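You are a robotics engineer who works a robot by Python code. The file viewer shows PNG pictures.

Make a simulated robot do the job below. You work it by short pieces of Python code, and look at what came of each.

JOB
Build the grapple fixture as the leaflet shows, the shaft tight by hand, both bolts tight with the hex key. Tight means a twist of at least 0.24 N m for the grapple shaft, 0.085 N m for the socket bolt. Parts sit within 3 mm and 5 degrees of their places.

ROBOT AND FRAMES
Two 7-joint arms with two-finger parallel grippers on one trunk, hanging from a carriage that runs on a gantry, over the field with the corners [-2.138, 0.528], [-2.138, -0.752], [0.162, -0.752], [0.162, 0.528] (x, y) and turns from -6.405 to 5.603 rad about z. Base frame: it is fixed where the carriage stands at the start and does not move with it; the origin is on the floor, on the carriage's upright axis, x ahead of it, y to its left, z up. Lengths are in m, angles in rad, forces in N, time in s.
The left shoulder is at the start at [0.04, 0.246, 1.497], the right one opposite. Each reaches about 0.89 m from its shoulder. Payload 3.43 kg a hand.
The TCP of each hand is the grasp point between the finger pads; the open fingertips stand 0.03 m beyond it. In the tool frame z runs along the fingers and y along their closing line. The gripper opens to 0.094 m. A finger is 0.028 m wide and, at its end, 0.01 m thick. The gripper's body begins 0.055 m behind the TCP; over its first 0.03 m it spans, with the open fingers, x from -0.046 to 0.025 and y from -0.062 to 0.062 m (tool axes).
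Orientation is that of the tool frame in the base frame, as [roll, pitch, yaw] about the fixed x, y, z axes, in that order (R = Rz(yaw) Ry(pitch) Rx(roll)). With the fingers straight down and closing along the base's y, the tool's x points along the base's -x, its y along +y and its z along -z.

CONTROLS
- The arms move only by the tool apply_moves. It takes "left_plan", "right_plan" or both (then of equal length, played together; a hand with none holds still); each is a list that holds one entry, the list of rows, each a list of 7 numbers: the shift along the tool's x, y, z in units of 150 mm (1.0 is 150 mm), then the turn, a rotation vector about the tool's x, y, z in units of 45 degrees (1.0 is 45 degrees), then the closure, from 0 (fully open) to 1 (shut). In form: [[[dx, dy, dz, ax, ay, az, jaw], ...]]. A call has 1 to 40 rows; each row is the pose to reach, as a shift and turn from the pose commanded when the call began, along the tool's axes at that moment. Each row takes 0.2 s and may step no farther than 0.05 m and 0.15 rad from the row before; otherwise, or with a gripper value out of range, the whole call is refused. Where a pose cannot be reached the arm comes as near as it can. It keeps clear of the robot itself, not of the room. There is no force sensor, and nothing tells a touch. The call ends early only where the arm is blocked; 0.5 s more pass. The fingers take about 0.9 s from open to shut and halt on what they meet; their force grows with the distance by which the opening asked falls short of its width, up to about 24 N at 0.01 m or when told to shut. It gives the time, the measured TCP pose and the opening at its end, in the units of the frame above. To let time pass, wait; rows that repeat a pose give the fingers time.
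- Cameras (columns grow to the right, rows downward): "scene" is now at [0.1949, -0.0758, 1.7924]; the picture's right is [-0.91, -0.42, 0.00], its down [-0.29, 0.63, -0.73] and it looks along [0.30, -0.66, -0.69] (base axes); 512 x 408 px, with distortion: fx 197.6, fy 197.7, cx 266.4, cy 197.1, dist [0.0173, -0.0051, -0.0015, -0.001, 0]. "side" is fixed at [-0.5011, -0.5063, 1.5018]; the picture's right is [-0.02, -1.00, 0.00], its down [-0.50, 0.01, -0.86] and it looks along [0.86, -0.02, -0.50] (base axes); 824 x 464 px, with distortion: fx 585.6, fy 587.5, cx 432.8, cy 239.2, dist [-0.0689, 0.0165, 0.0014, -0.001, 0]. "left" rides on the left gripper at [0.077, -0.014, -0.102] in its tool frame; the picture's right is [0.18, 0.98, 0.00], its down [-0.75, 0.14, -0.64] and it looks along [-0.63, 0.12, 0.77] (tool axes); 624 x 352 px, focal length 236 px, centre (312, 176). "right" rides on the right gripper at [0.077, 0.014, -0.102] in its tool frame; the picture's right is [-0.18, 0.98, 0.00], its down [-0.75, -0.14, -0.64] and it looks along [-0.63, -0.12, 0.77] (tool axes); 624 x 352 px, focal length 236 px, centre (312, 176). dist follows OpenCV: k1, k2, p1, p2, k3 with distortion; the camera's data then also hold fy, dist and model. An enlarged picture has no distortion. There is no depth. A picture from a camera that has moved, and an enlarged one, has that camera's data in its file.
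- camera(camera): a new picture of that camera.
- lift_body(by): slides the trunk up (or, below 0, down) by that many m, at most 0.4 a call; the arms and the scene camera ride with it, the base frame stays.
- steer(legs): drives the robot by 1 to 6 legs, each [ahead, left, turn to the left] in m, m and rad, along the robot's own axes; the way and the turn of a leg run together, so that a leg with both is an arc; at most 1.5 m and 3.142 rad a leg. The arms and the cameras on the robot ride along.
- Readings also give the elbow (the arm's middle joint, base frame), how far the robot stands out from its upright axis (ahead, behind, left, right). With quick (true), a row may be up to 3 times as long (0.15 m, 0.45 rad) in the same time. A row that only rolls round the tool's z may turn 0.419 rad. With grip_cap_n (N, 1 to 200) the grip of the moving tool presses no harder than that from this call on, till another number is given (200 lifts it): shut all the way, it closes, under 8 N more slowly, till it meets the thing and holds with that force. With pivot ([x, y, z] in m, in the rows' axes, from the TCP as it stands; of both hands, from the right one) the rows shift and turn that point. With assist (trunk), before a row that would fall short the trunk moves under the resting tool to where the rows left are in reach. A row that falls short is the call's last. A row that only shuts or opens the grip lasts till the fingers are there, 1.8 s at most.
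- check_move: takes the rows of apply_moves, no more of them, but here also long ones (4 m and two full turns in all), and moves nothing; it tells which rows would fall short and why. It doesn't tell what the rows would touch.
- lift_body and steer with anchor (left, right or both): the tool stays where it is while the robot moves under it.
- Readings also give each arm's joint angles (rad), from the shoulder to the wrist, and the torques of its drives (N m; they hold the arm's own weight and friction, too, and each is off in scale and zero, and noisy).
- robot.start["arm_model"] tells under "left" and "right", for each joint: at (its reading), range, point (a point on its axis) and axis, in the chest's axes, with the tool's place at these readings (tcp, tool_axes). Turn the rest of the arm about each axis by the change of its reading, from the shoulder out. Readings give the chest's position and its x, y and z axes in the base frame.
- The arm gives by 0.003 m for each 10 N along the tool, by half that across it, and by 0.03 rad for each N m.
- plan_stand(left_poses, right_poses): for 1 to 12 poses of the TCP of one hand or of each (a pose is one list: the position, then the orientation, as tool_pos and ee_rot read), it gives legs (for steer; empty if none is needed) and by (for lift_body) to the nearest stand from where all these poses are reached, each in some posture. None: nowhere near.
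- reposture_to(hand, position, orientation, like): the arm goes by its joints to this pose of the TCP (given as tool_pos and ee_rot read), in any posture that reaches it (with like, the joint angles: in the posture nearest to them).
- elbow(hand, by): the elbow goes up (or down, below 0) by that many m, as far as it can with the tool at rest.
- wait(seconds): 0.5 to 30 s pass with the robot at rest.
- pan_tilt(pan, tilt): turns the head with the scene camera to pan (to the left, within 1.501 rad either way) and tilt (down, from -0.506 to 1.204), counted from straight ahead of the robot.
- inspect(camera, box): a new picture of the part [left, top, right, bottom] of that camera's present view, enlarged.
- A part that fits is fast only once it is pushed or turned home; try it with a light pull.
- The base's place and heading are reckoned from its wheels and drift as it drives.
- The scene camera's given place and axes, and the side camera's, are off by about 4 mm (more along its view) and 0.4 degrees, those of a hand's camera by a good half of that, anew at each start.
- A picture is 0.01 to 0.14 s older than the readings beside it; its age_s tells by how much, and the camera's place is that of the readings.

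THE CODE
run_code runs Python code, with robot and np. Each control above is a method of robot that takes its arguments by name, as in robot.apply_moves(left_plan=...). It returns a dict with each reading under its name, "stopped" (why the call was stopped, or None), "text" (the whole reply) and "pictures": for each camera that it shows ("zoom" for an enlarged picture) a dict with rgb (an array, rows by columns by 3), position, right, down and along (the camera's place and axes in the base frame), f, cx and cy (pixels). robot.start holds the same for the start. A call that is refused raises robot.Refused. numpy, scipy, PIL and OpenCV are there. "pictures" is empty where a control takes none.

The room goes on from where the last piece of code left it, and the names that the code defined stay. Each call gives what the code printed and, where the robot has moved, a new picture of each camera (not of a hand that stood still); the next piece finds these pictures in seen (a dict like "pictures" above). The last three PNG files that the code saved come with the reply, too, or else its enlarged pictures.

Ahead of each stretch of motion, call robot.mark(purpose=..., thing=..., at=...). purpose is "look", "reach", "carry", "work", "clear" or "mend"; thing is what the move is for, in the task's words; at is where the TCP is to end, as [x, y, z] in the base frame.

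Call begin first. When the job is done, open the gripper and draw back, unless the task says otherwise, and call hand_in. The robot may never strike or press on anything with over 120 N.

Request:
begin()

```text
The code runs in /workdir/runs/start0.
time_s: 0.0
left_tool_pos: [0.5323, -0.0441, 1.183]
left_ee_rot: [-3.141, 0.0, 3.141]
left_finger_gap: 0.094
left_joint angles: [0.595, -0.3, -0.475, 1.353, 0.091, -2.011, 0.471]
left_joint torques: [17.75, -8.74, 0.37, 8.66, -0.02, 0.0, 0.02]
left_elbow: [0.2411, 0.1311, 1.2468]
right_tool_pos: [0.3362, -0.4149, 1.1621]
right_ee_rot: [-3.14, -0.001, 3.141]
right_finger_gap: 0.094
right_joint angles: [-0.661, 1.913, 0.236, 2.171, -1.049, -0.021, 2.318]
right_joint torques: [8.82, 12.22, 6.33, 0.35, 0.04, 0.26, -0.13]
right_elbow: [0.1393, -0.563, 1.5742]
trunk travel left (down, up): [-0.65, 0.131]
robot x, y, heading: [0.0027, -0.0, -0.005]
stands out: [0.585, 0.094, 0.318, 0.645]
chest position: [0.0005, -0.0005, 1.4986]
chest axes: [[1.0, 0.0, 0.0], [0.0, 1.0, 0.0], [0.0, 0.0, 1.0]]
head pan, tilt: [-1.138, 0.759]
at 0 s; pictures: scene, right, left, side
```

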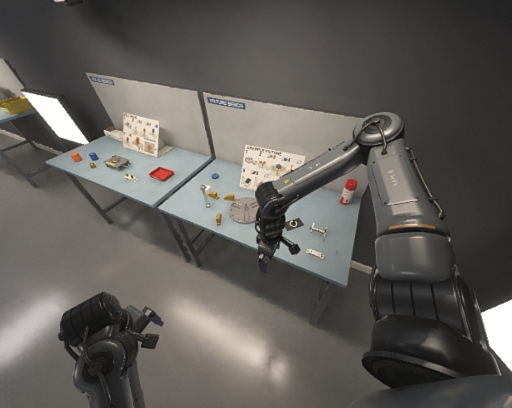

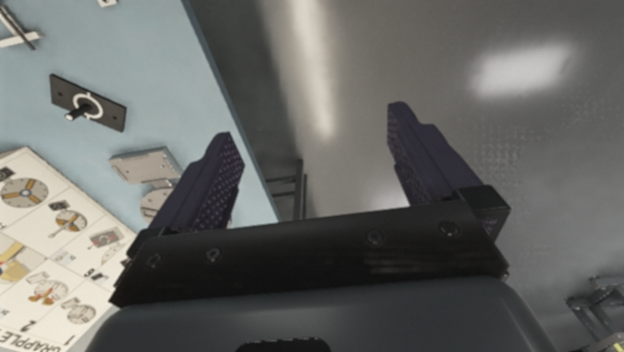

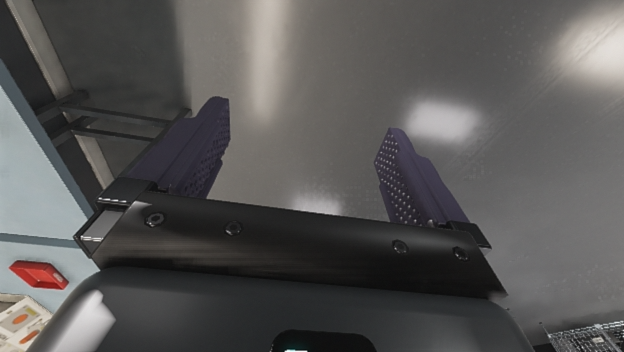

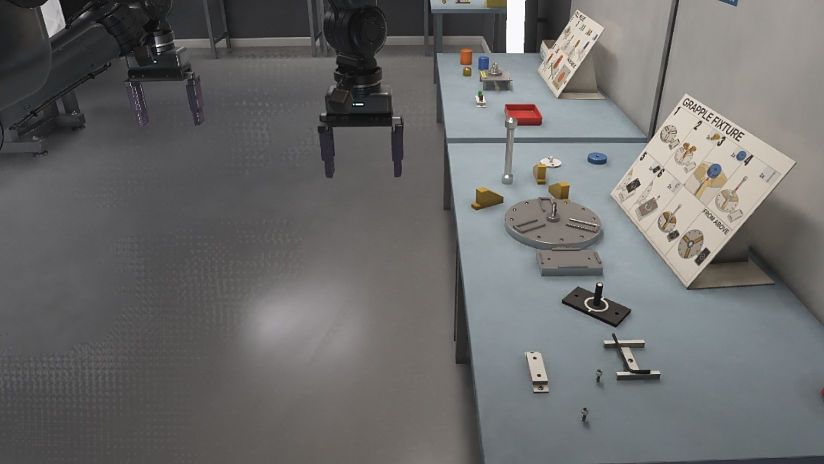

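```python
from PIL import Image
import cv2
def save(p,name):
    Image.fromarray(p['rgb']).save(name)
r=robot.inspect(camera="side",box=[605,85,805,295])
print(r['text'])
save(r['pictures']['zoom'],'a.png')
print({k:v for k,v in r['pictures']['zoom'].items() if k!='rgb'}, r['pictures']['zoom']['rgb'].shape)
r=robot.inspect(camera="scene",box=[232,135,312,200])
save(r['pictures']['zoom'],'b.png')
r=robot.inspect(camera="side",box=[460,105,640,285])
save(r['pictures']['zoom'],'c.png')
print(robot.start.keys())
print(robot.start['arm_model'])
```

```text
2.13 times; it has an f, cx and cy of its own
{'position': array([-0.5011, -0.5063,  1.5018]), 'right': array([-0.0176, -0.9998,  0.    ]), 'down': array([-0.5046,  0.0089, -0.8633]), 'along': array([ 0.8632, -0.0152, -0.5047]), 'f': 1245.4, 'cx': -145.5, 'cy': 338.8, 'age_s': 0.103} (460, 824, 3)
dict_keys(['stopped', 'text', 'time_s', 'left_tool_pos', 'left_ee_rot', 'left_finger_gap', 'left_joint angles', 'left_joint torques', 'left_elbow', 'right_tool_pos', 'right_ee_rot', 'right_finger_gap', 'right_joint angles', 'right_joint torques', 'right_elbow', 'trunk travel left (down, up)', 'robot x, y, heading', 'stands out', 'chest position', 'chest axes', 'head pan, tilt', 'pictures', 'arm_model'])
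{'left': {'at': [0.59533, -0.2995, -0.47421, 1.35211, 0.09111, -2.0101, 0.47124], 'range': [[-1.15192, 2.96706], [-0.40143, 2.56563], [-2.56563, 2.56563], [0.03491, 2.51327], [-1.46608, 1.46608], [-2.00713, 2.00713], [-3.00197, 3.00197]], 'point': [[0.04, 0.1732, 0.0], [0.04, 0.2462, 0.0], [0.0945, 0.2162, -0.0804], [0.2422, 0.1326, -0.2489], [0.4696, -0.0121, -0.1571], [0.5326, -0.0442, -0.1238], [0.5327, -0.0442, -0.1788]], 'axis': [[0.0, -1.0, 0.0], [0.828, 0.0, 0.5608], [-0.5358, 0.295, 0.7911], [-0.5253, -0.85, -0.0388], [-0.3797, 0.1933, 0.9047], [-0.4539, -0.8911, -0.0001], [-0.0008, 0.0003, 1.0]], 'slides': [False, False, False, False, False, False, False], 'tcp': [0.5328, -0.0443, -0.3138], 'tool_axes': [[-1.0, -0.0001, -0.0008], [-0.0001, 1.0, -0.0003], [0.0008, -0.0003, -1.0]]}, 'right': {'at': [-0.66096, 1.91288, 0.2351, 2.17067, -1.04824, -0.02094, 2.3185], 'range': [[-1.15192, 2.96706], [-0.40143, 2.56563], [-2.56563, 2.56563], [0.03491, 2.51327], [-1.46608, 1.46608], [-2.00713, 2.00713], [-3.00197, 3.00197]], 'point': [[0.04, -0.1732, 0.0], [0.04, -0.2462, 0.0], [0.0609, -0.3419, 0.0269], [0.138, -0.5629, 0.0765], [0.3372, -0.4171, -0.0655], [0.3361, -0.4159, -0.1436], [0.3361, -0.4159, -0.1986]], 'axis': [[0.0, -1.0, 0.0], [-0.7894, 0.0, 0.6138], [0.2059, -0.9421, 0.2648], [0.3784, 0.3262, 0.8662], [0.6793, -0.7335, -0.0206], [0.7337, 0.6795, -0.0002], [0.0, -0.0004, -1.0]], 'slides': [False, False, False, False, False, False, False], 'tcp': [0.3361, -0.416, -0.3336], 'tool_axes': [[-1.0, 0.0007, 0.0], [0.0007, 1.0, -0.0004], [0.0, -0.0004, -1.0]]}}
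at 0 s; pictures: a.png, b.png, c.png
```

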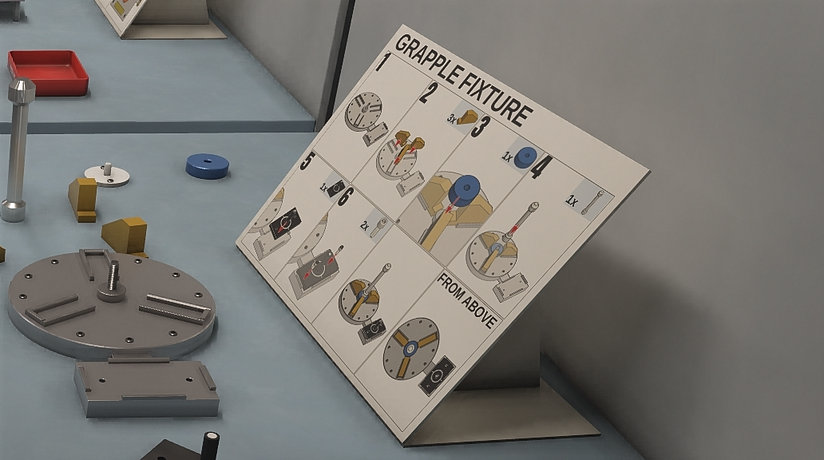

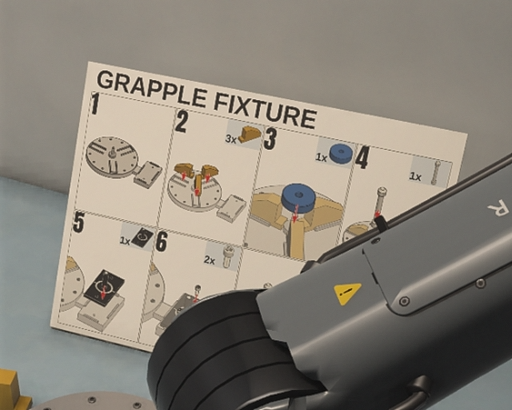

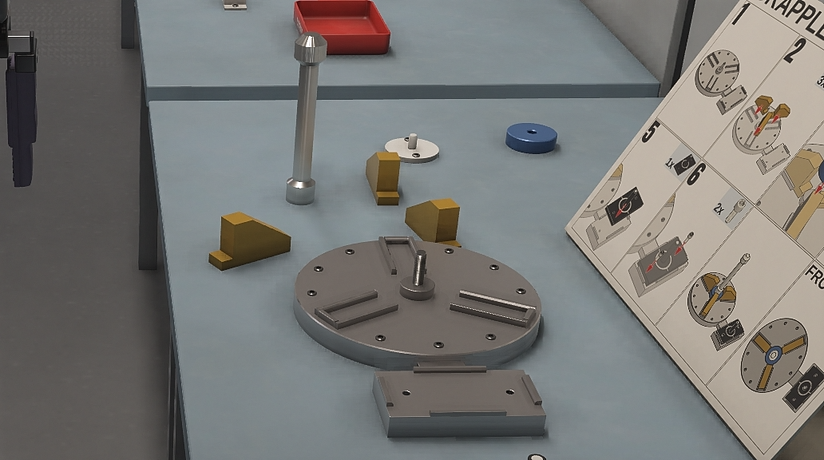

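```python
def zoom(cam,box,name=None):
    r=robot.inspect(camera=cam,box=box)
    p=r['pictures']['zoom']
    if name: save(p,name)
    return p
def ray(p,u,v):
    d=np.array(p['along'])+np.array(p['right'])*(u-p['cx'])/p['f']+np.array(p['down'])*(v-p['cy'])/p.get('fy',p['f'])
    return d/np.linalg.norm(d)
def proj(p,X):
    d=np.array(X,float)-p['position']
    z=d@p['along']
    return np.stack([p['cx']+p['f']*(d@p['right'])/z, p['cy']+p.get('fy',p['f'])*(d@p['down'])/z],-1)
pl=zoom('side',[605,85,805,295])
# leaflet corners in pl
cs=np.array([[403,24],[651,170],[404,446],[236,244]],np.float32)
W,H=1680,1200
def rect(p):
    rays=[ray(pl,*c) for c in cs]
    q=np.array([proj(p,p['position']+d) for d in rays],np.float32)
    Hm=cv2.getPerspectiveTransform(q,np.array([[0,0],[W,0],[W,H],[0,H]],np.float32))
    return cv2.warpPerspective(p['rgb'],Hm,(W,H),flags=cv2.INTER_CUBIC),cv2.warpPerspective(np.ones(p['rgb'].shape[:2],np.uint8),Hm,(W,H))
out=np.zeros((H,W,3),np.uint8)
for y in range(85,295,60):
    for x in [605,700]:
        p=zoom('side',[x,y,x+120,y+70])
        im,m=rect(p)
        m=cv2.erode(m,np.ones((9,9),np.uint8))
        out[m>0]=im[m>0]
Image.fromarray(out).save('a.png')
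zoom('side',[500,270,690,430],'b.png')
zoom('scene',[190,160,345,270],'c.png')
```

```text
at 0 s; pictures: a.png, b.png, c.png
```

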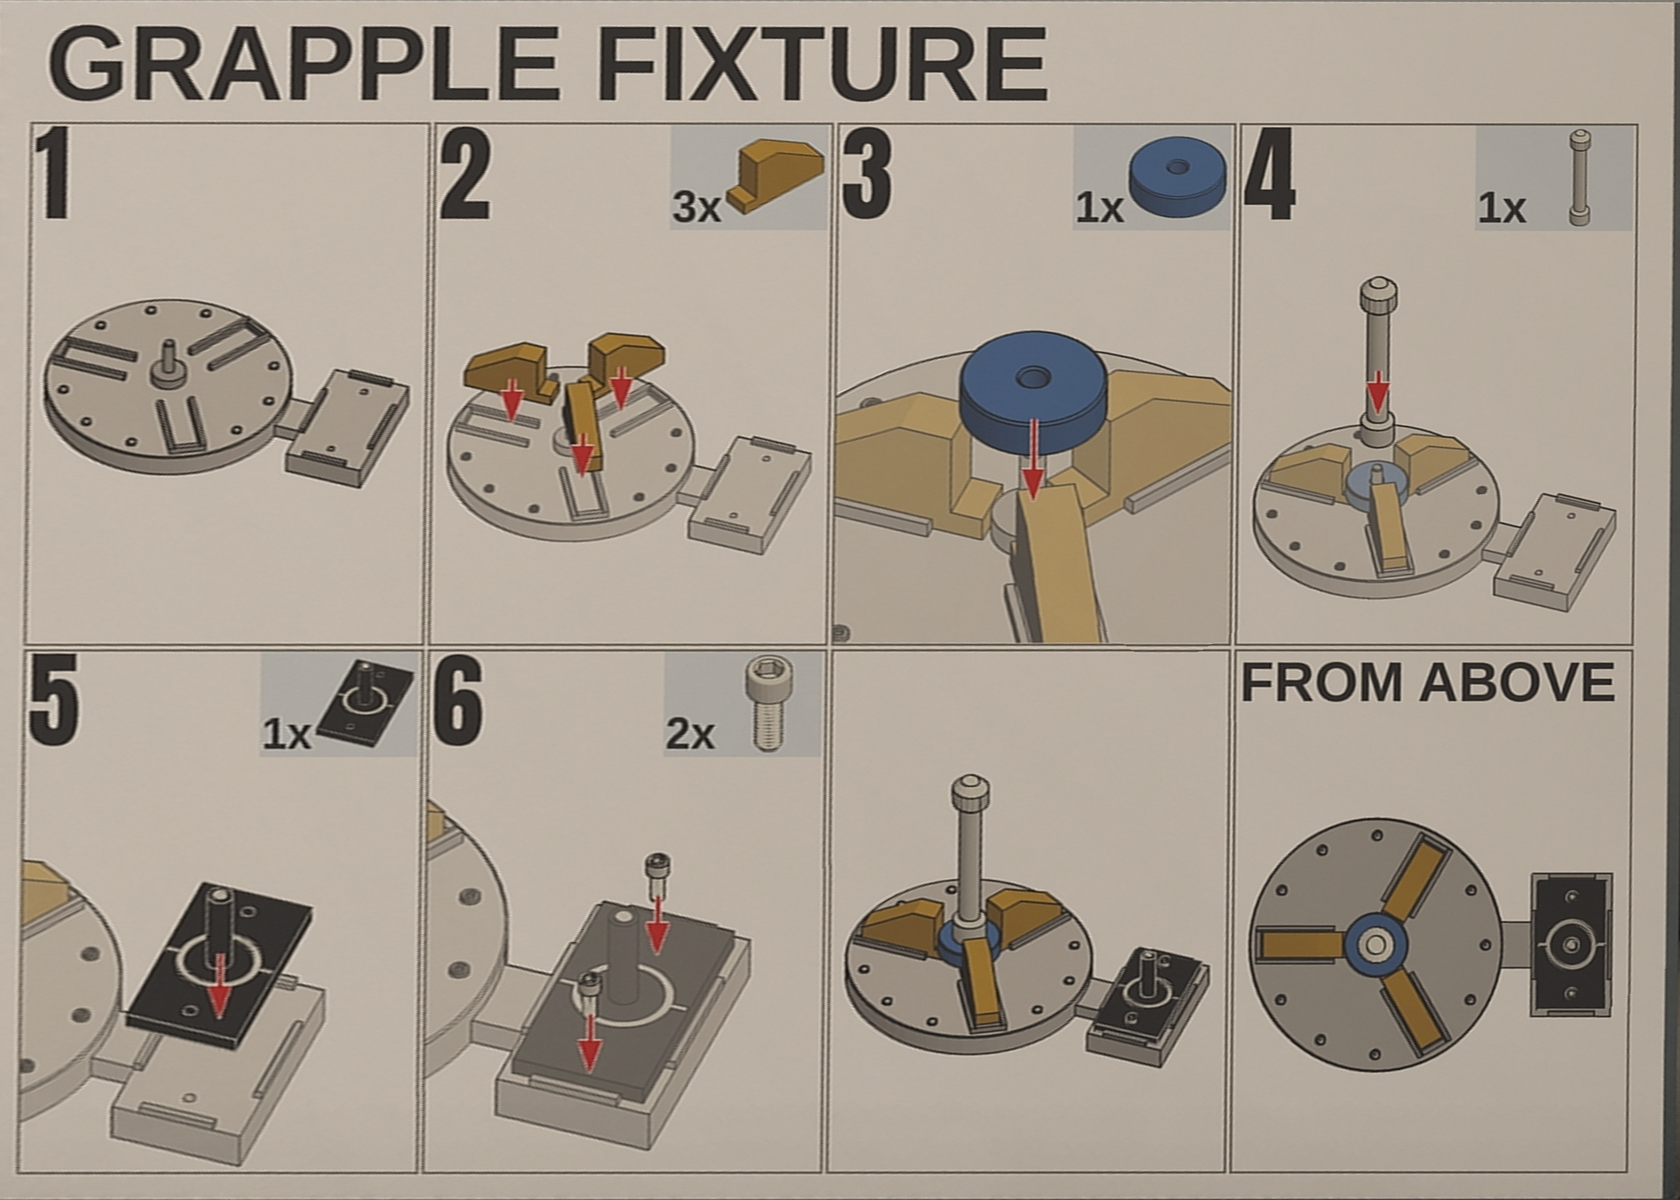

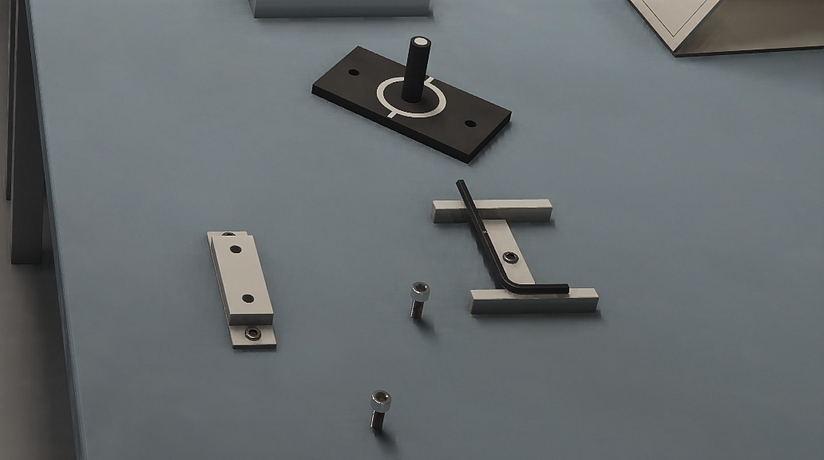

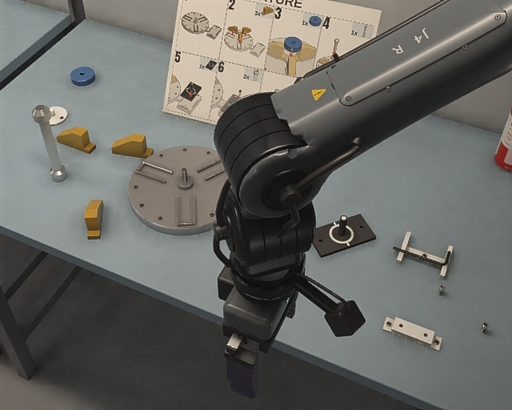

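```python
z1=zoom('side',[575,325,675,390],'a.png')
z2=zoom('side',[500,185,610,280],'b.png')
z3=zoom('side',[465,110,615,215],'c.png')
print(z1['f'],z2['f'],z3['f'])
```

```text
4043.6 2823.0 2534.4
at 0 s; pictures: a.png, b.png, c.png
```

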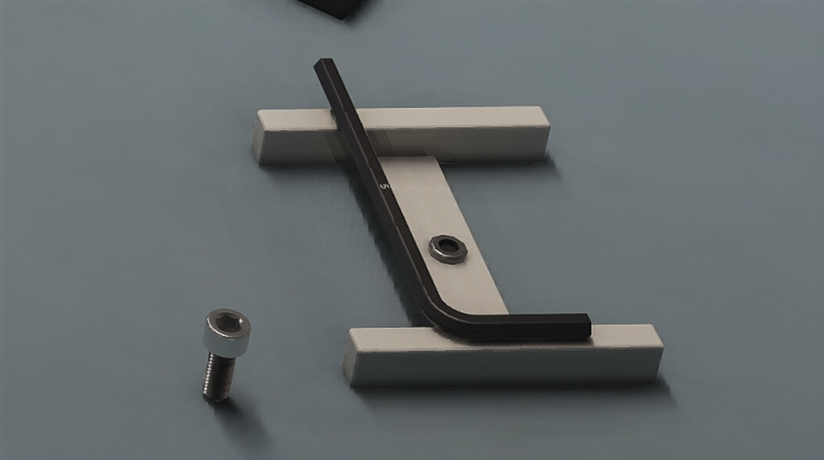

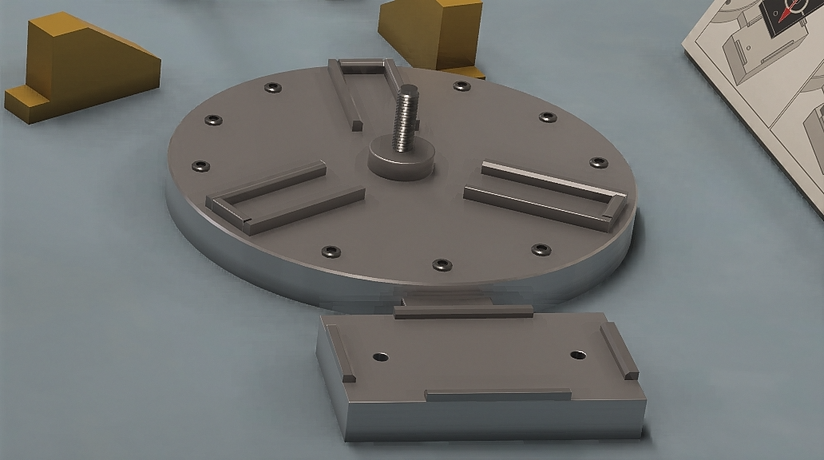

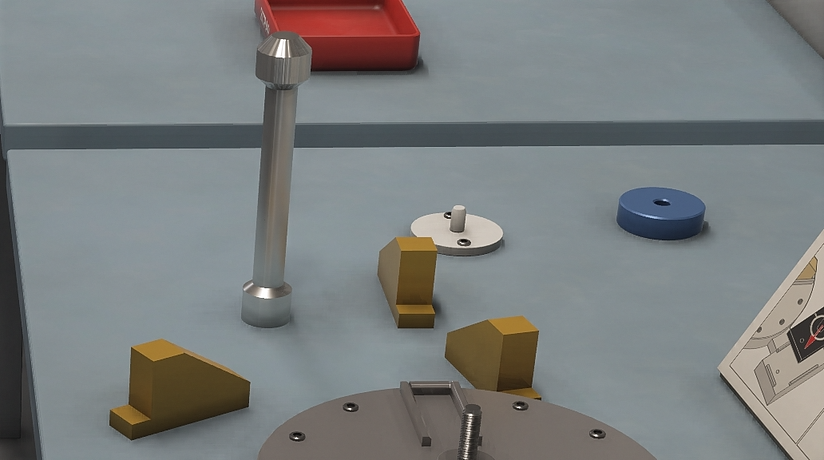

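```python
s1=zoom('scene',[195,165,260,230],'a.png')
s2=zoom('scene',[280,212,345,268],'b.png')
z4=zoom('side',[510,335,620,430],'c.png')
print(s1['f'],s2['f'],z4['f'])
```

```text
1247.6 1446.4 2779.2
at 0 s; pictures: a.png, b.png, c.png
```

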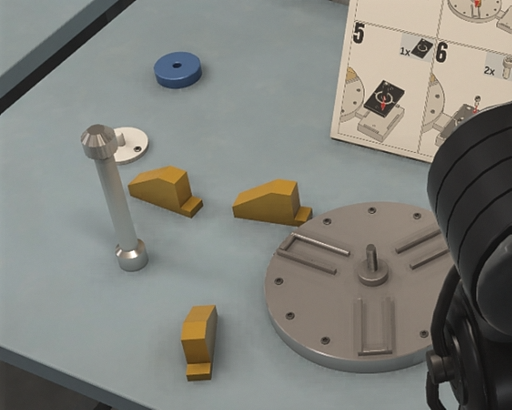

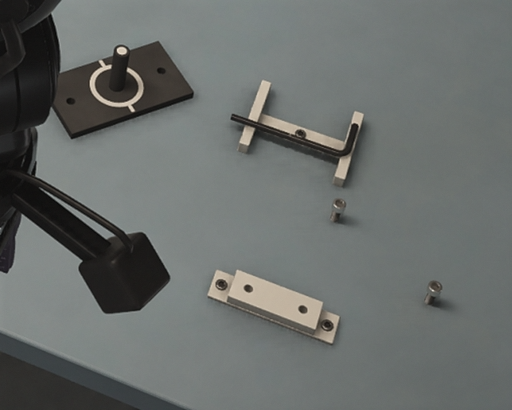

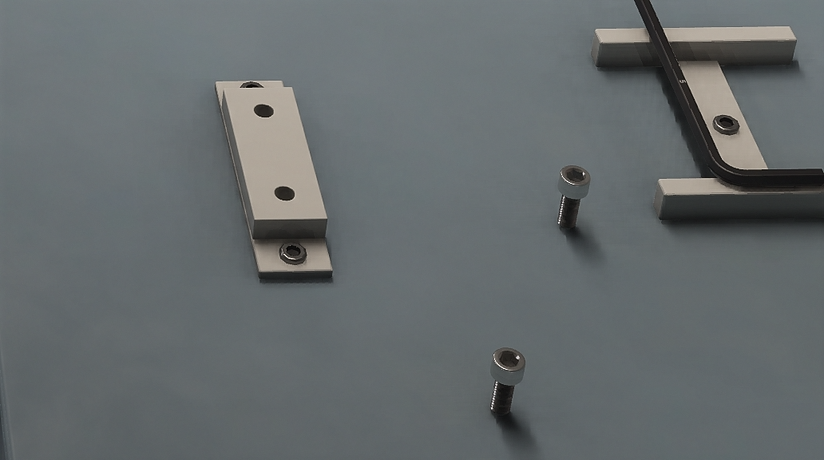

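```python
np.set_printoptions(precision=4,suppress=True,linewidth=150)
def tri(obs):
    A=np.zeros((3,3));b=np.zeros(3)
    for p,u,v in obs:
        d=ray(p,u,v);M=np.eye(3)-np.outer(d,d);A+=M;b+=M@p['position']
    X=np.linalg.solve(A,b)
    e=[np.linalg.norm(np.cross(X-p['position'],ray(p,u,v))) for p,u,v in obs]
    return X,np.array(e)
def onz(p,u,v,z):
    d=ray(p,u,v);t=(z-p['position'][2])/d[2];return p['position']+t*d
pts={
'disc top':[(z3,661,202),(s1,177,65)],
'stud top':[(z2,409,90),(s1,371,247)],
'shaft top':[(z3,285,35),(s1,97,130)],
'bolt1 top':[(z4,575,174),(s2,339,204)],
'bolt2 top':[(z4,509,358),(s2,435,286)],
'bolt1 bot':[(z4,567,224),(s2,335,220)],
'bolt2 bot':[(z4,501,411),(s2,429,303)],
'holder h1':[(z4,263,111),(s2,248,288)],
'holder h2':[(z4,284,193),(s2,303,309)],
'key long end':[(z1,323,65),(s2,232,117)],
'key short end':[(z1,590,324),(s2,356,125)],
'rampA corner':[(z3,132,439),(s1,210,379)],
'rampB corner':[(z3,398,328),(s1,192,218)],
'screw':[(z2,331,251),(s1,424,333)],
'screw2':[(z2,201,166),(s1,325,340)],
'screw3':[(z2,273,87),(s1,278,281)],
'screw4':[(z2,462,86),(s1,327,221)],
'screw5':[(z2,598,162),(s1,417,216)],
}
for k,o in pts.items(): print(k,*tri(o))
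```

```text
disc top [ 1.0614 -1.0123  0.8649] [0.0045 0.0045]
stud top [ 0.6728 -0.8047  0.9086] [0.0033 0.0033]
shaft top [ 0.9178 -0.7319  1.0283] [0.0038 0.0038]
bolt1 top [ 0.1704 -0.7779  0.8709] [0.0011 0.0011]
bolt2 top [ 0.0919 -0.7371  0.8712] [0.0011 0.0011]
bolt1 bot [ 0.1693 -0.778   0.8501] [0.0011 0.0011]
bolt2 bot [ 0.091  -0.737   0.8495] [0.0008 0.0008]
holder h1 [ 0.2134 -0.685   0.8613] [0.0018 0.0018]
holder h2 [ 0.1732 -0.6848  0.8619] [0.0015 0.0015]
key long end [ 0.2665 -0.8282  0.8644] [0.0017 0.0017]
key short end [ 0.1749 -0.862   0.8647] [0.0013 0.0013]
rampA corner [ 0.7598 -0.6368  0.8471] [0.0032 0.0032]
rampB corner [ 0.9023 -0.8113  0.8484] [0.0039 0.0039]
screw [ 0.5912 -0.7574  0.8692] [0.003 0.003]
screw2 [ 0.6739 -0.7102  0.8683] [0.0031 0.0031]
screw3 [ 0.7565 -0.7574  0.8682] [0.0031 0.0031]
screw4 [ 0.7553 -0.8519  0.8688] [0.0034 0.0034]
screw5 [ 0.6724 -0.8984  0.8695] [0.0029 0.0029]
at 0 s; pictures: none, as the robot has not moved
```

```python
def big(p,name,s=2,crop=None,grid=True):
    im=p['rgb']
    x0,y0=0,0
    if crop: x0,y0,x1,y1=crop; im=im[y0:y1,x0:x1]
    im=cv2.resize(im,None,fx=s,fy=s,interpolation=cv2.INTER_CUBIC)
    Image.fromarray(im).save(name)
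zA=zoom('side',[462,178,522,214],'a.png')
zB=zoom('side',[515,155,595,203],'b.png')
zS=zoom('side',[502,192,606,252],'c.png')
print(zA['f'],zB['f'],zS['f'])
```

```text
7472.7 5563.6 4470.4
at 0 s; pictures: a.png, b.png, c.png
```

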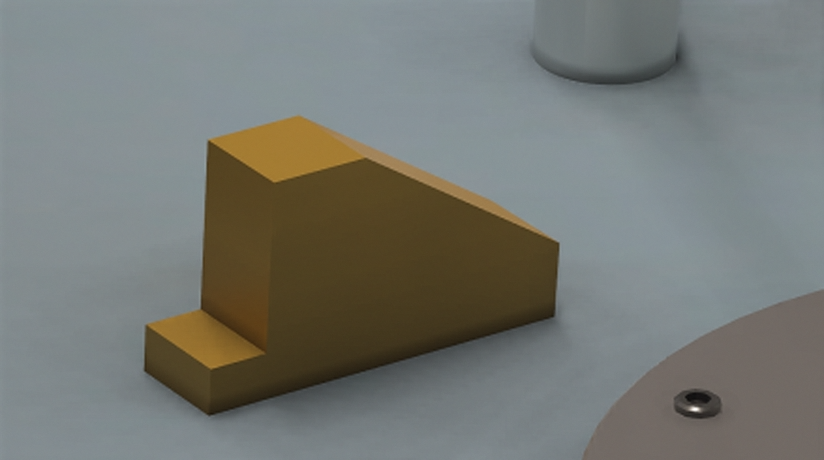

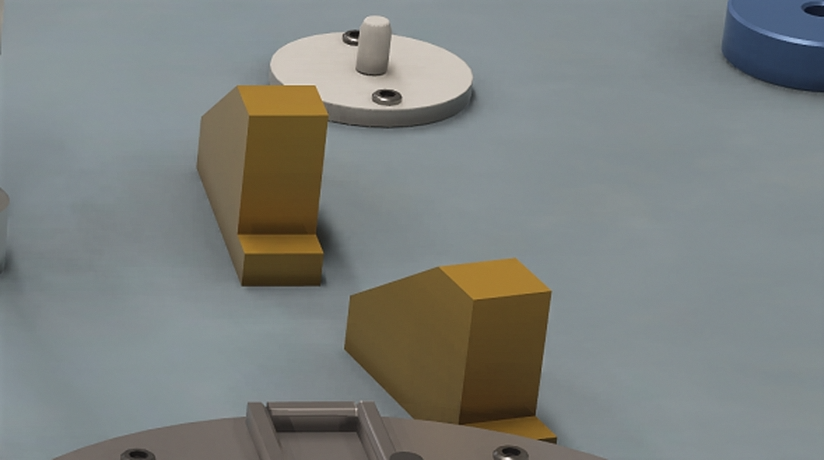

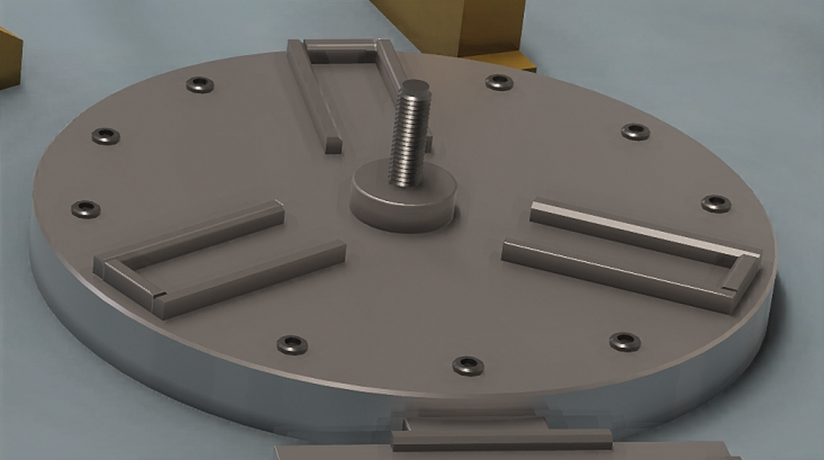

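```python
from scipy.optimize import least_squares
from scipy.spatial.transform import Rotation as Rot
ZT=0.849
def Rz(a): return Rot.from_euler('z',a).as_matrix()
# ramp local: x from toe (0) to the tail (L), y across, z up
def ramp_pts(d):
    L,w,t,ht,H,f,he=d
    P={}
    for s,n in((1,'L'),(-1,'R')):
        y=s*w/2
        P['toe0'+n]=[0,y,0];P['toe1'+n]=[0,y,ht];P['in'+n]=[t,y,ht];P['top0'+n]=[t,y,H];P['top1'+n]=[f,y,H];P['tail1'+n]=[L,y,he];P['tail0'+n]=[L,y,0]
    return {k:np.array(v) for k,v in P.items()}
obsA={'toe0L':(144.5,371),'toe0R':(210,415),'toe1L':(146,325),'toe1R':(212,369),'inL':(201,309),'inR':(266,353),'top0L':(208,141),'top0R':(275,183),'top1L':(299,116),'top1R':(366,157),'tail1R':(560,242),'tail0R':(555,316)}
obsB={'toe0L':(242,286),'toe0R':(321,286),'toe1L':(244,254),'toe1R':(324,253),'inL':(238,235),'inR':(316,234),'top0L':(247,116),'top0R':(328,115),'top1L':(238,86),'top1R':(317,85),'tail1L':(201,118),'tail0L':(197,167)}
obsC={'top0L':(473,300),'top0R':(551,292),'top1L':(440,267),'top1R':(517,258),'tail1L':(350,296),'tail0L':(344,349),'inR':(537,417),'toe1R':(557,436)}
def res(x):
    P=ramp_pts(x[:7]);r=[]
    for i,(p,o) in enumerate(((zA,obsA),(zB,obsB),(zB,obsC))):
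        px,py,a=x[7+3*i:10+3*i]
        for k,uv in o.items():
            r+=list(proj(p,Rz(a)@P[k]+[px,py,ZT])-uv)
    return np.array(r)
s=least_squares(res,[.08,.02,.013,.009,.04,.035,.015, .76,-.63,-1, .9,-.82,0, .8,-.88,.4])
print(s.x,np.std(s.fun))
rampdim=s.x[:7]; ramp0=s.x[7:].reshape(3,3)
for uv in [(291,344),(468,365),(625,341),(716,203),(635,131),(499,82),(200,85),(106,136),(86,209)]: print(onz(zS,*uv,0.8685))
for n,uv in dict(a=(501,261),b=(531,222),c=(732,313),d=(345,263),e=(284,222),f=(163,319),g=(325,154),h=(342,154)).items(): print(n,onz(zS,*uv,0.866))
print(onz(z2,380,356,0.869),onz(z2,578,355,0.869),onz(z2,345,441,ZT),onz(z2,642,438,ZT))
```

```text
[ 0.0813  0.0218  0.0126  0.0099  0.0455  0.0335  0.0156  0.7597 -0.6278 -1.0446  0.894  -0.8177 -0.0135  0.7775 -0.8574  0.2357] 0.66072148196471
[ 0.5881 -0.7544  0.8685]
[ 0.5755 -0.8019  0.8685]
[ 0.5881 -0.8491  0.8685]
[ 0.6697 -0.896   0.8685]
[ 0.7167 -0.883   0.8685]
[ 0.7508 -0.8483  0.8685]
[ 0.7504 -0.754   0.8685]
[ 0.7162 -0.7197  0.8685]
[ 0.6692 -0.7072  0.8685]
a [ 0.6397 -0.8253  0.866 ]
b [ 0.6634 -0.8394  0.866 ]
c [ 0.6079 -0.885   0.866 ]
d [ 0.6393 -0.7794  0.866 ]
e [ 0.6647 -0.7659  0.866 ]
f [ 0.6073 -0.7212  0.866 ]
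g [ 0.7079 -0.7859  0.866 ]
h [ 0.7078 -0.7911  0.866 ]
[ 0.4993 -0.7597  0.869 ] [ 0.4987 -0.8431  0.869 ] [ 0.4655 -0.7408  0.849 ] [ 0.4656 -0.8642  0.849 ]
at 0 s; pictures: none, as the robot has not moved
```

```python
AM=robot.start['arm_model']
def fk_chest(h,q,full=False):
    m=AM[h];R=np.eye(3);t=np.zeros(3);pts=[];axs=[]
    for i in range(7):
        a=np.array(m['axis'][i],float);a/=np.linalg.norm(a);p=np.array(m['point'][i])
        pts.append(R@p+t);axs.append(R@a)
        th=q[i]-m['at'][i];K=np.array([[0,-a[2],a[1]],[a[2],0,-a[0]],[-a[1],a[0],0]])
        Ri=np.eye(3)+np.sin(th)*K+(1-np.cos(th))*K@K
        t=R@(p-Ri@p)+t;R=R@Ri
    P=R@np.array(m['tcp'])+t;Rt=R@np.array(m['tool_axes']).T
    return (P,Rt,np.array(pts),np.array(axs)) if full else (P,Rt)
D=np.diag([-1.,1,-1])
def Rtool(psi,tilt=0,roll=0):
    # psi: heading of -x tool; tilt>0 : fingers lean forward (toward heading)
    return Rz(psi)@Rot.from_euler('y',-tilt).as_matrix()@Rot.from_euler('x',roll).as_matrix()@D
def ik(h,stand,P,R,q0,margin=0.05,mid=0.0):
    x,y,th,zc=stand
    Pc=Rz(-th)@(np.array(P)-[x,y,zc]);Rc=Rz(-th)@R
    rg=np.array(AM[h]['range']);lo=rg[:,0]+margin;hi=rg[:,1]-margin
    q=np.clip(np.array(q0,float),lo,hi)
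    for it in range(150):
        p,r,pts,axs=fk_chest(h,q,True)
        e=np.r_[Pc-p,0.3*Rot.from_matrix(Rc@r.T).as_rotvec()]
        if np.linalg.norm(e)<2e-4: break
        J=np.r_[np.cross(axs,p-pts).T,0.3*axs.T]
        act=np.ones(7,bool)
        for _ in range(3):
            Ja=J*act
            dq=Ja.T@np.linalg.solve(Ja@Ja.T+1e-4*np.eye(6),e)
            bad=((q<=lo+1e-6)&(dq<0))|((q>=hi-1e-6)&(dq>0))
            if not (bad&act).any(): break
            act&=~bad
        dq*=min(1,0.3/(np.abs(dq).max()+1e-9))
        q=np.clip(q+dq,lo,hi)
    return q,np.linalg.norm(e)
def elbow_of(h,stand,q):
    x,y,th,zc=stand
    return (Rz(th)@fk_chest(h,q,True)[2].T).T+[x,y,zc]
qL0=np.array(robot.start['left_joint angles']);qR0=np.array(robot.start['right_joint angles'])
print(fk_chest('left',qL0),fk_chest('left',np.zeros(7),True)[2:],fk_chest('left',np.zeros(7)))
print(fk_chest('right',np.zeros(7),True)[2:],fk_chest('right',np.zeros(7)))
f1=zoom('side',[305,80,420,190],'a.png')
f2=zoom('scene',[245,225,305,280],'b.png')
f3=zoom('scene',[55,285,175,380],'c.png')
```

```text
(array([ 0.5324, -0.0447, -0.3135]), array([[-1.    ,  0.0012,  0.0007],
       [ 0.0012,  1.    , -0.0003],
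       [-0.0007, -0.0003, -1.    ]])) (array([[ 0.04  ,  0.1732,  0.    ],
       [ 0.04  ,  0.2462,  0.    ],
       [ 0.04  ,  0.2462, -0.1017],
       [ 0.0713,  0.2462, -0.3388],
       [ 0.04  ,  0.2462, -0.6218],
       [ 0.04  ,  0.2462, -0.6999],
       [ 0.0401,  0.2462, -0.7549]]), array([[ 0.    , -1.    ,  0.    ],
       [ 1.    ,  0.    , -0.    ],
       [ 0.    , -0.    ,  1.    ],
       [-0.0001, -1.    , -0.    ],
       [ 1.    , -0.0001,  0.    ],
       [-0.0001, -1.    ,  0.    ],
       [-0.    ,  0.    ,  1.    ]])) (array([ 0.0401,  0.2462, -0.8899]), array([[-1.    ,  0.0001,  0.    ],
       [ 0.0001,  1.    , -0.    ],
       [-0.    , -0.    , -1.    ]]))
(array([[ 0.04  , -0.1732,  0.    ],
       [ 0.04  , -0.2462,  0.    ],
       [ 0.04  , -0.2462, -0.1016],
       [ 0.0713, -0.2462, -0.3388],
       [ 0.04  , -0.2462, -0.6218],
       [ 0.04  , -0.2462, -0.7   ],
       [ 0.04  , -0.2462, -0.755 ]]), array([[ 0.    , -1.    ,  0.    ],
       [-1.    ,  0.    , -0.0001],
       [ 0.0001,  0.    , -1.    ],
       [-0.    , -1.    , -0.    ],
       [-1.    ,  0.0001,  0.    ],
       [-0.0001, -1.    ,  0.    ],
       [ 0.    ,  0.    , -1.    ]])) (array([ 0.04  , -0.2463, -0.89  ]), array([[-1.    ,  0.0002,  0.    ],
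       [ 0.0002,  1.    ,  0.    ],
       [-0.    ,  0.    , -1.    ]]))
at 0 s; pictures: a.png, b.png, c.png
```

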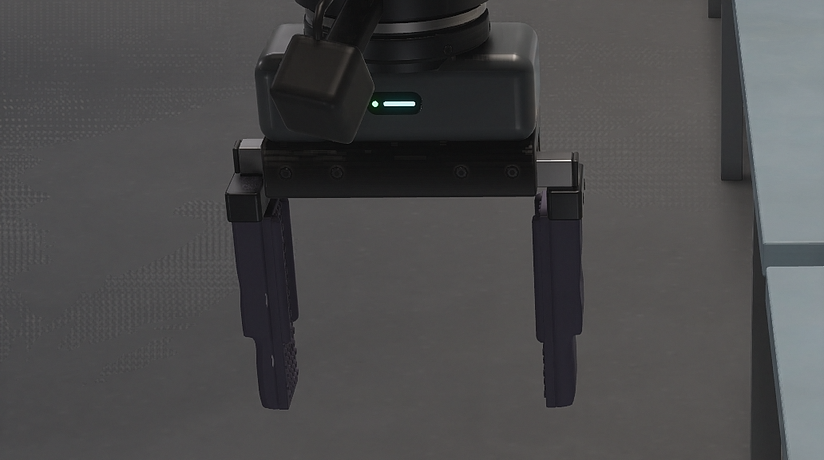

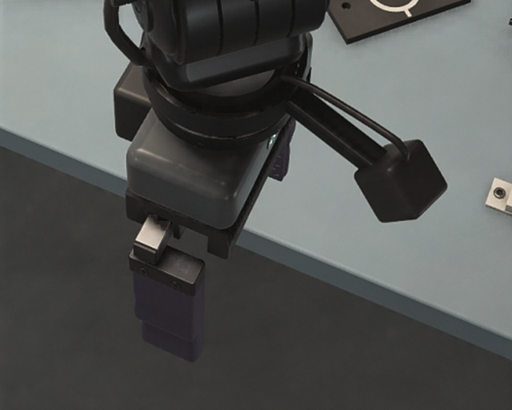

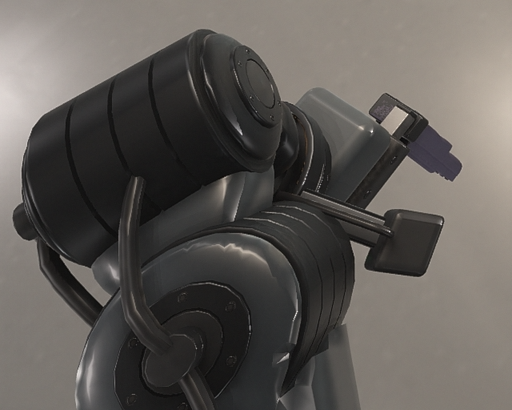

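```python
g1=zoom('left',[130,85,270,205],'a.png')
g2=zoom('left',[345,115,485,235],'b.png')
def Rof(e): return Rot.from_euler('xyz',e).as_matrix()
PL=np.array(robot.start['left_tool_pos']);RL=Rof(robot.start['left_ee_rot'])
print(RL.T@(g1['position']-PL),RL.T@g1['right'],RL.T@g1['down'],RL.T@g1['along'],g1['f'])
for g,sg,nm in((g1,-1,'a.png'),(g2,1,'b.png')):
    im=np.clip(g['rgb'].astype(float)*1.8,0,255).astype(np.uint8)
    im=cv2.resize(im,None,fx=2,fy=2,interpolation=cv2.INTER_CUBIC)
    for z in(0.03,0.02,0.01,0,-0.01,-.02):
        for x in(-.014,-0.007,0,0.007,.014):
            uv=proj(g,PL+RL@np.array([x,sg*.047,z]))*2
            cv2.circle(im,(int(uv[0]),int(uv[1])),2,(255,255,0),-1)
    Image.fromarray(im).save(nm)
```

```text
[ 0.0768 -0.0136 -0.1021] [ 0.1852  0.9827 -0.0007] [-0.7523  0.1414 -0.6435] [-0.6322  0.1196  0.7654] 692.5
at 0 s; pictures: a.png, b.png
```

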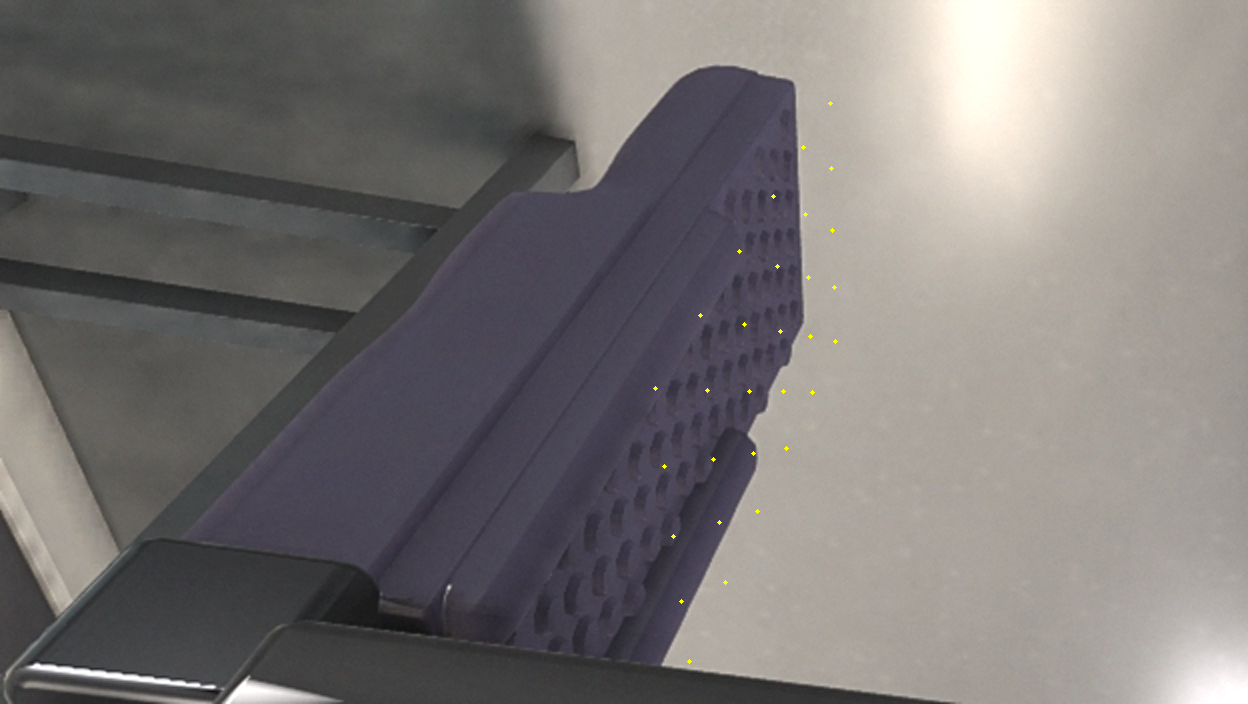

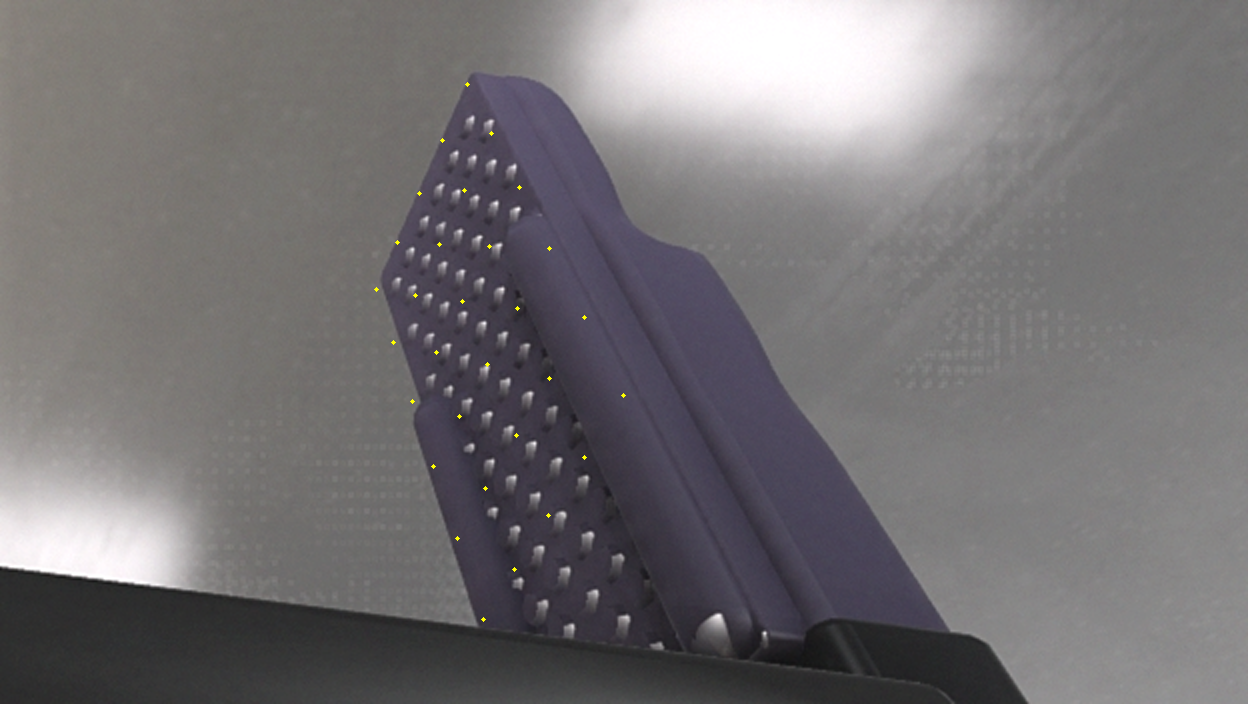

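```python
print('leaf bottom',onz(pl,236,244,ZT),onz(pl,404,446,ZT))
sl=zoom('scene',[232,135,312,200])
print('leaf top',tri([(pl,403,24),(sl,89,62)]),tri([(pl,651,170),(sl,468,133)]))
sc=zoom('scene',[320,165,380,215],'a.png')
print('disc',onz(z3,661,202,0.864),'shaft',onz(z3,266,316,ZT))
print('plate',onz(zoom('side',[500,270,690,430]),353,72,0.855),onz(zoom('side',[500,270,690,430]),470,123,0.855))
import itertools,time
def grasp_xy(r,s=0.033): return np.array([r[0]+s*np.cos(r[2]),r[1]+s*np.sin(r[2])])
C0=np.array([0.671,-0.803])
def bestik(h,stand,P,R,n=6,seed=0):
    rng=np.random.default_rng(seed);rg=np.array(AM[h]['range']);out=[]
    for i in range(n):
        q0=rng.uniform(rg[:,0]*0.7,rg[:,1]*0.7)
        q,e=ik(h,stand,P,R,q0,margin=0.08)
        if e<1e-3: out.append(q)
    return out
for stand in [(0.16,-0.70,-1.3,1.25),(0.16,-0.745,-1.57,1.25),(0.16,-0.745,-1.3,1.2),(0.16,-0.745,-1.57,1.15)]:
    print(stand)
    for tilt in (0,0.3,0.5):
        o=bestik('left',stand,[1.06,-1.01,0.885],Rtool(-0.3,tilt))
        print(' tilt',tilt,[ (q.round(2),elbow_of('left',stand,q)[3].round(2)) for q in o[:3]])
```

```text
leaf bottom [ 0.8316 -0.9853  0.849 ] [ 0.4144 -1.0199  0.849 ]
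leaf top (array([ 0.8412, -1.1333,  1.1136]), array([0.0036, 0.0036])) (array([ 0.4255, -1.1681,  1.1139]), array([0.0028, 0.0028]))
disc [ 1.055  -1.0075  0.864 ] shaft [ 0.9134 -0.7291  0.849 ]
plate [ 0.3908 -0.7928  0.855 ] [ 0.3344 -0.8546  0.855 ]
(0.16, -0.7, -1.3, 1.25)
 tilt 0 []
 tilt 0.3 [(array([ 1.07,  0.75,  0.29,  0.18, -0.  , -1.1 ,  0.22]), array([ 0.7 , -0.83,  1.16])), (array([ 1.07,  0.75,  0.29,  0.18, -0.  , -1.1 ,  0.22]), array([ 0.7 , -0.83,  1.16]))]
 tilt 0.5 [(array([ 1.43,  0.95, -2.12,  0.52, -0.75,  0.16,  2.4 ]), array([ 0.72, -0.81,  1.2 ])), (array([ 1.58,  0.62,  2.49,  0.68,  0.43,  0.36, -2.35]), array([ 0.68, -0.87,  1.23])), (array([ 1.37,  0.58,  1.91,  0.45,  0.82,  0.07, -1.7 ]), array([ 0.68, -0.87,  1.19]))]
(0.16, -0.745, -1.57, 1.25)
 tilt 0 []
 tilt 0.3 [(array([ 1.78,  1.08,  2.44,  0.79,  0.52,  0.5 , -2.59]), array([ 0.71, -0.93,  1.26])), (array([ 1.25,  1.03,  1.94,  0.39,  1.09, -0.03, -1.75]), array([ 0.71, -0.92,  1.19])), (array([-1.07,  1.79, -0.01,  0.8 , -0.51,  0.5 ,  2.68]), array([ 0.74, -0.87,  1.26]))]
 tilt 0.5 [(array([ 1.75,  0.92,  2.26,  1.03,  0.53,  0.11, -2.49]), array([ 0.69, -0.97,  1.26])), (array([ 1.25,  0.74,  1.81,  0.91,  0.92, -0.33, -1.84]), array([ 0.66, -1.  ,  1.17])), (array([-1.03,  1.49,  0.59,  0.96, -0.78, -0.09,  2.23]), array([ 0.75, -0.79,  1.22]))]
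(0.16, -0.745, -1.3, 1.2)
 tilt 0 []
 tilt 0.3 [(array([ 1.43,  0.83, -2.32,  0.11, -0.96,  0.66,  2.25]), array([ 0.7 , -0.89,  1.14])), (array([ 1.73,  0.75,  2.49,  0.65,  0.59,  0.63, -2.42]), array([ 0.71, -0.88,  1.21])), (array([ 1.51,  0.82,  2.3 ,  0.28,  0.96,  0.55, -1.97]), array([ 0.72, -0.85,  1.17]))]
 tilt 0.5 [(array([ 1.73,  1.18, -2.25,  0.86, -0.83,  0.03,  2.38]), array([ 0.74, -0.78,  1.2 ])), (array([ 1.81,  0.59,  2.35,  0.97,  0.46,  0.27, -2.47]), array([ 0.68, -0.92,  1.24])), (array([ 1.47,  0.47,  1.75,  0.81,  0.93, -0.12, -1.84]), array([ 0.66, -0.95,  1.17]))]
(0.16, -0.745, -1.57, 1.15)
 tilt 0 [(array([ 0.82,  1.18,  0.73,  0.3 , -0.43, -1.61,  0.41]), array([ 0.73, -0.88,  1.09])), (array([ 1.03,  1.13,  0.5 ,  0.22,  0.46, -1.57, -0.38]), array([ 0.72, -0.91,  1.11]))]
 tilt 0.3 [(array([ 2.19,  0.97,  2.11,  0.97,  0.52,  0.58, -2.66]), array([ 0.7 , -0.93,  1.24])), (array([ 1.6 ,  0.96,  1.66,  0.61,  1.23,  0.02, -1.89]), array([ 0.7 , -0.95,  1.15])), (array([-1.07,  1.64,  0.9 ,  0.62, -1.22,  0.04,  1.99]), array([ 0.74, -0.84,  1.16]))]
 tilt 0.5 [(array([ 2.11,  0.84,  2.02,  1.18,  0.54,  0.22, -2.6 ]), array([ 0.68, -0.97,  1.24])), (array([ 1.5 ,  0.73,  1.62,  1.02,  1.09, -0.26, -1.99]), array([ 0.66, -1.01,  1.13])), (array([-1.07,  1.39,  1.14,  1.01, -1.13, -0.35,  2.01]), array([ 0.74, -0.76,  1.12]))]
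at 0 s; pictures: a.png
```

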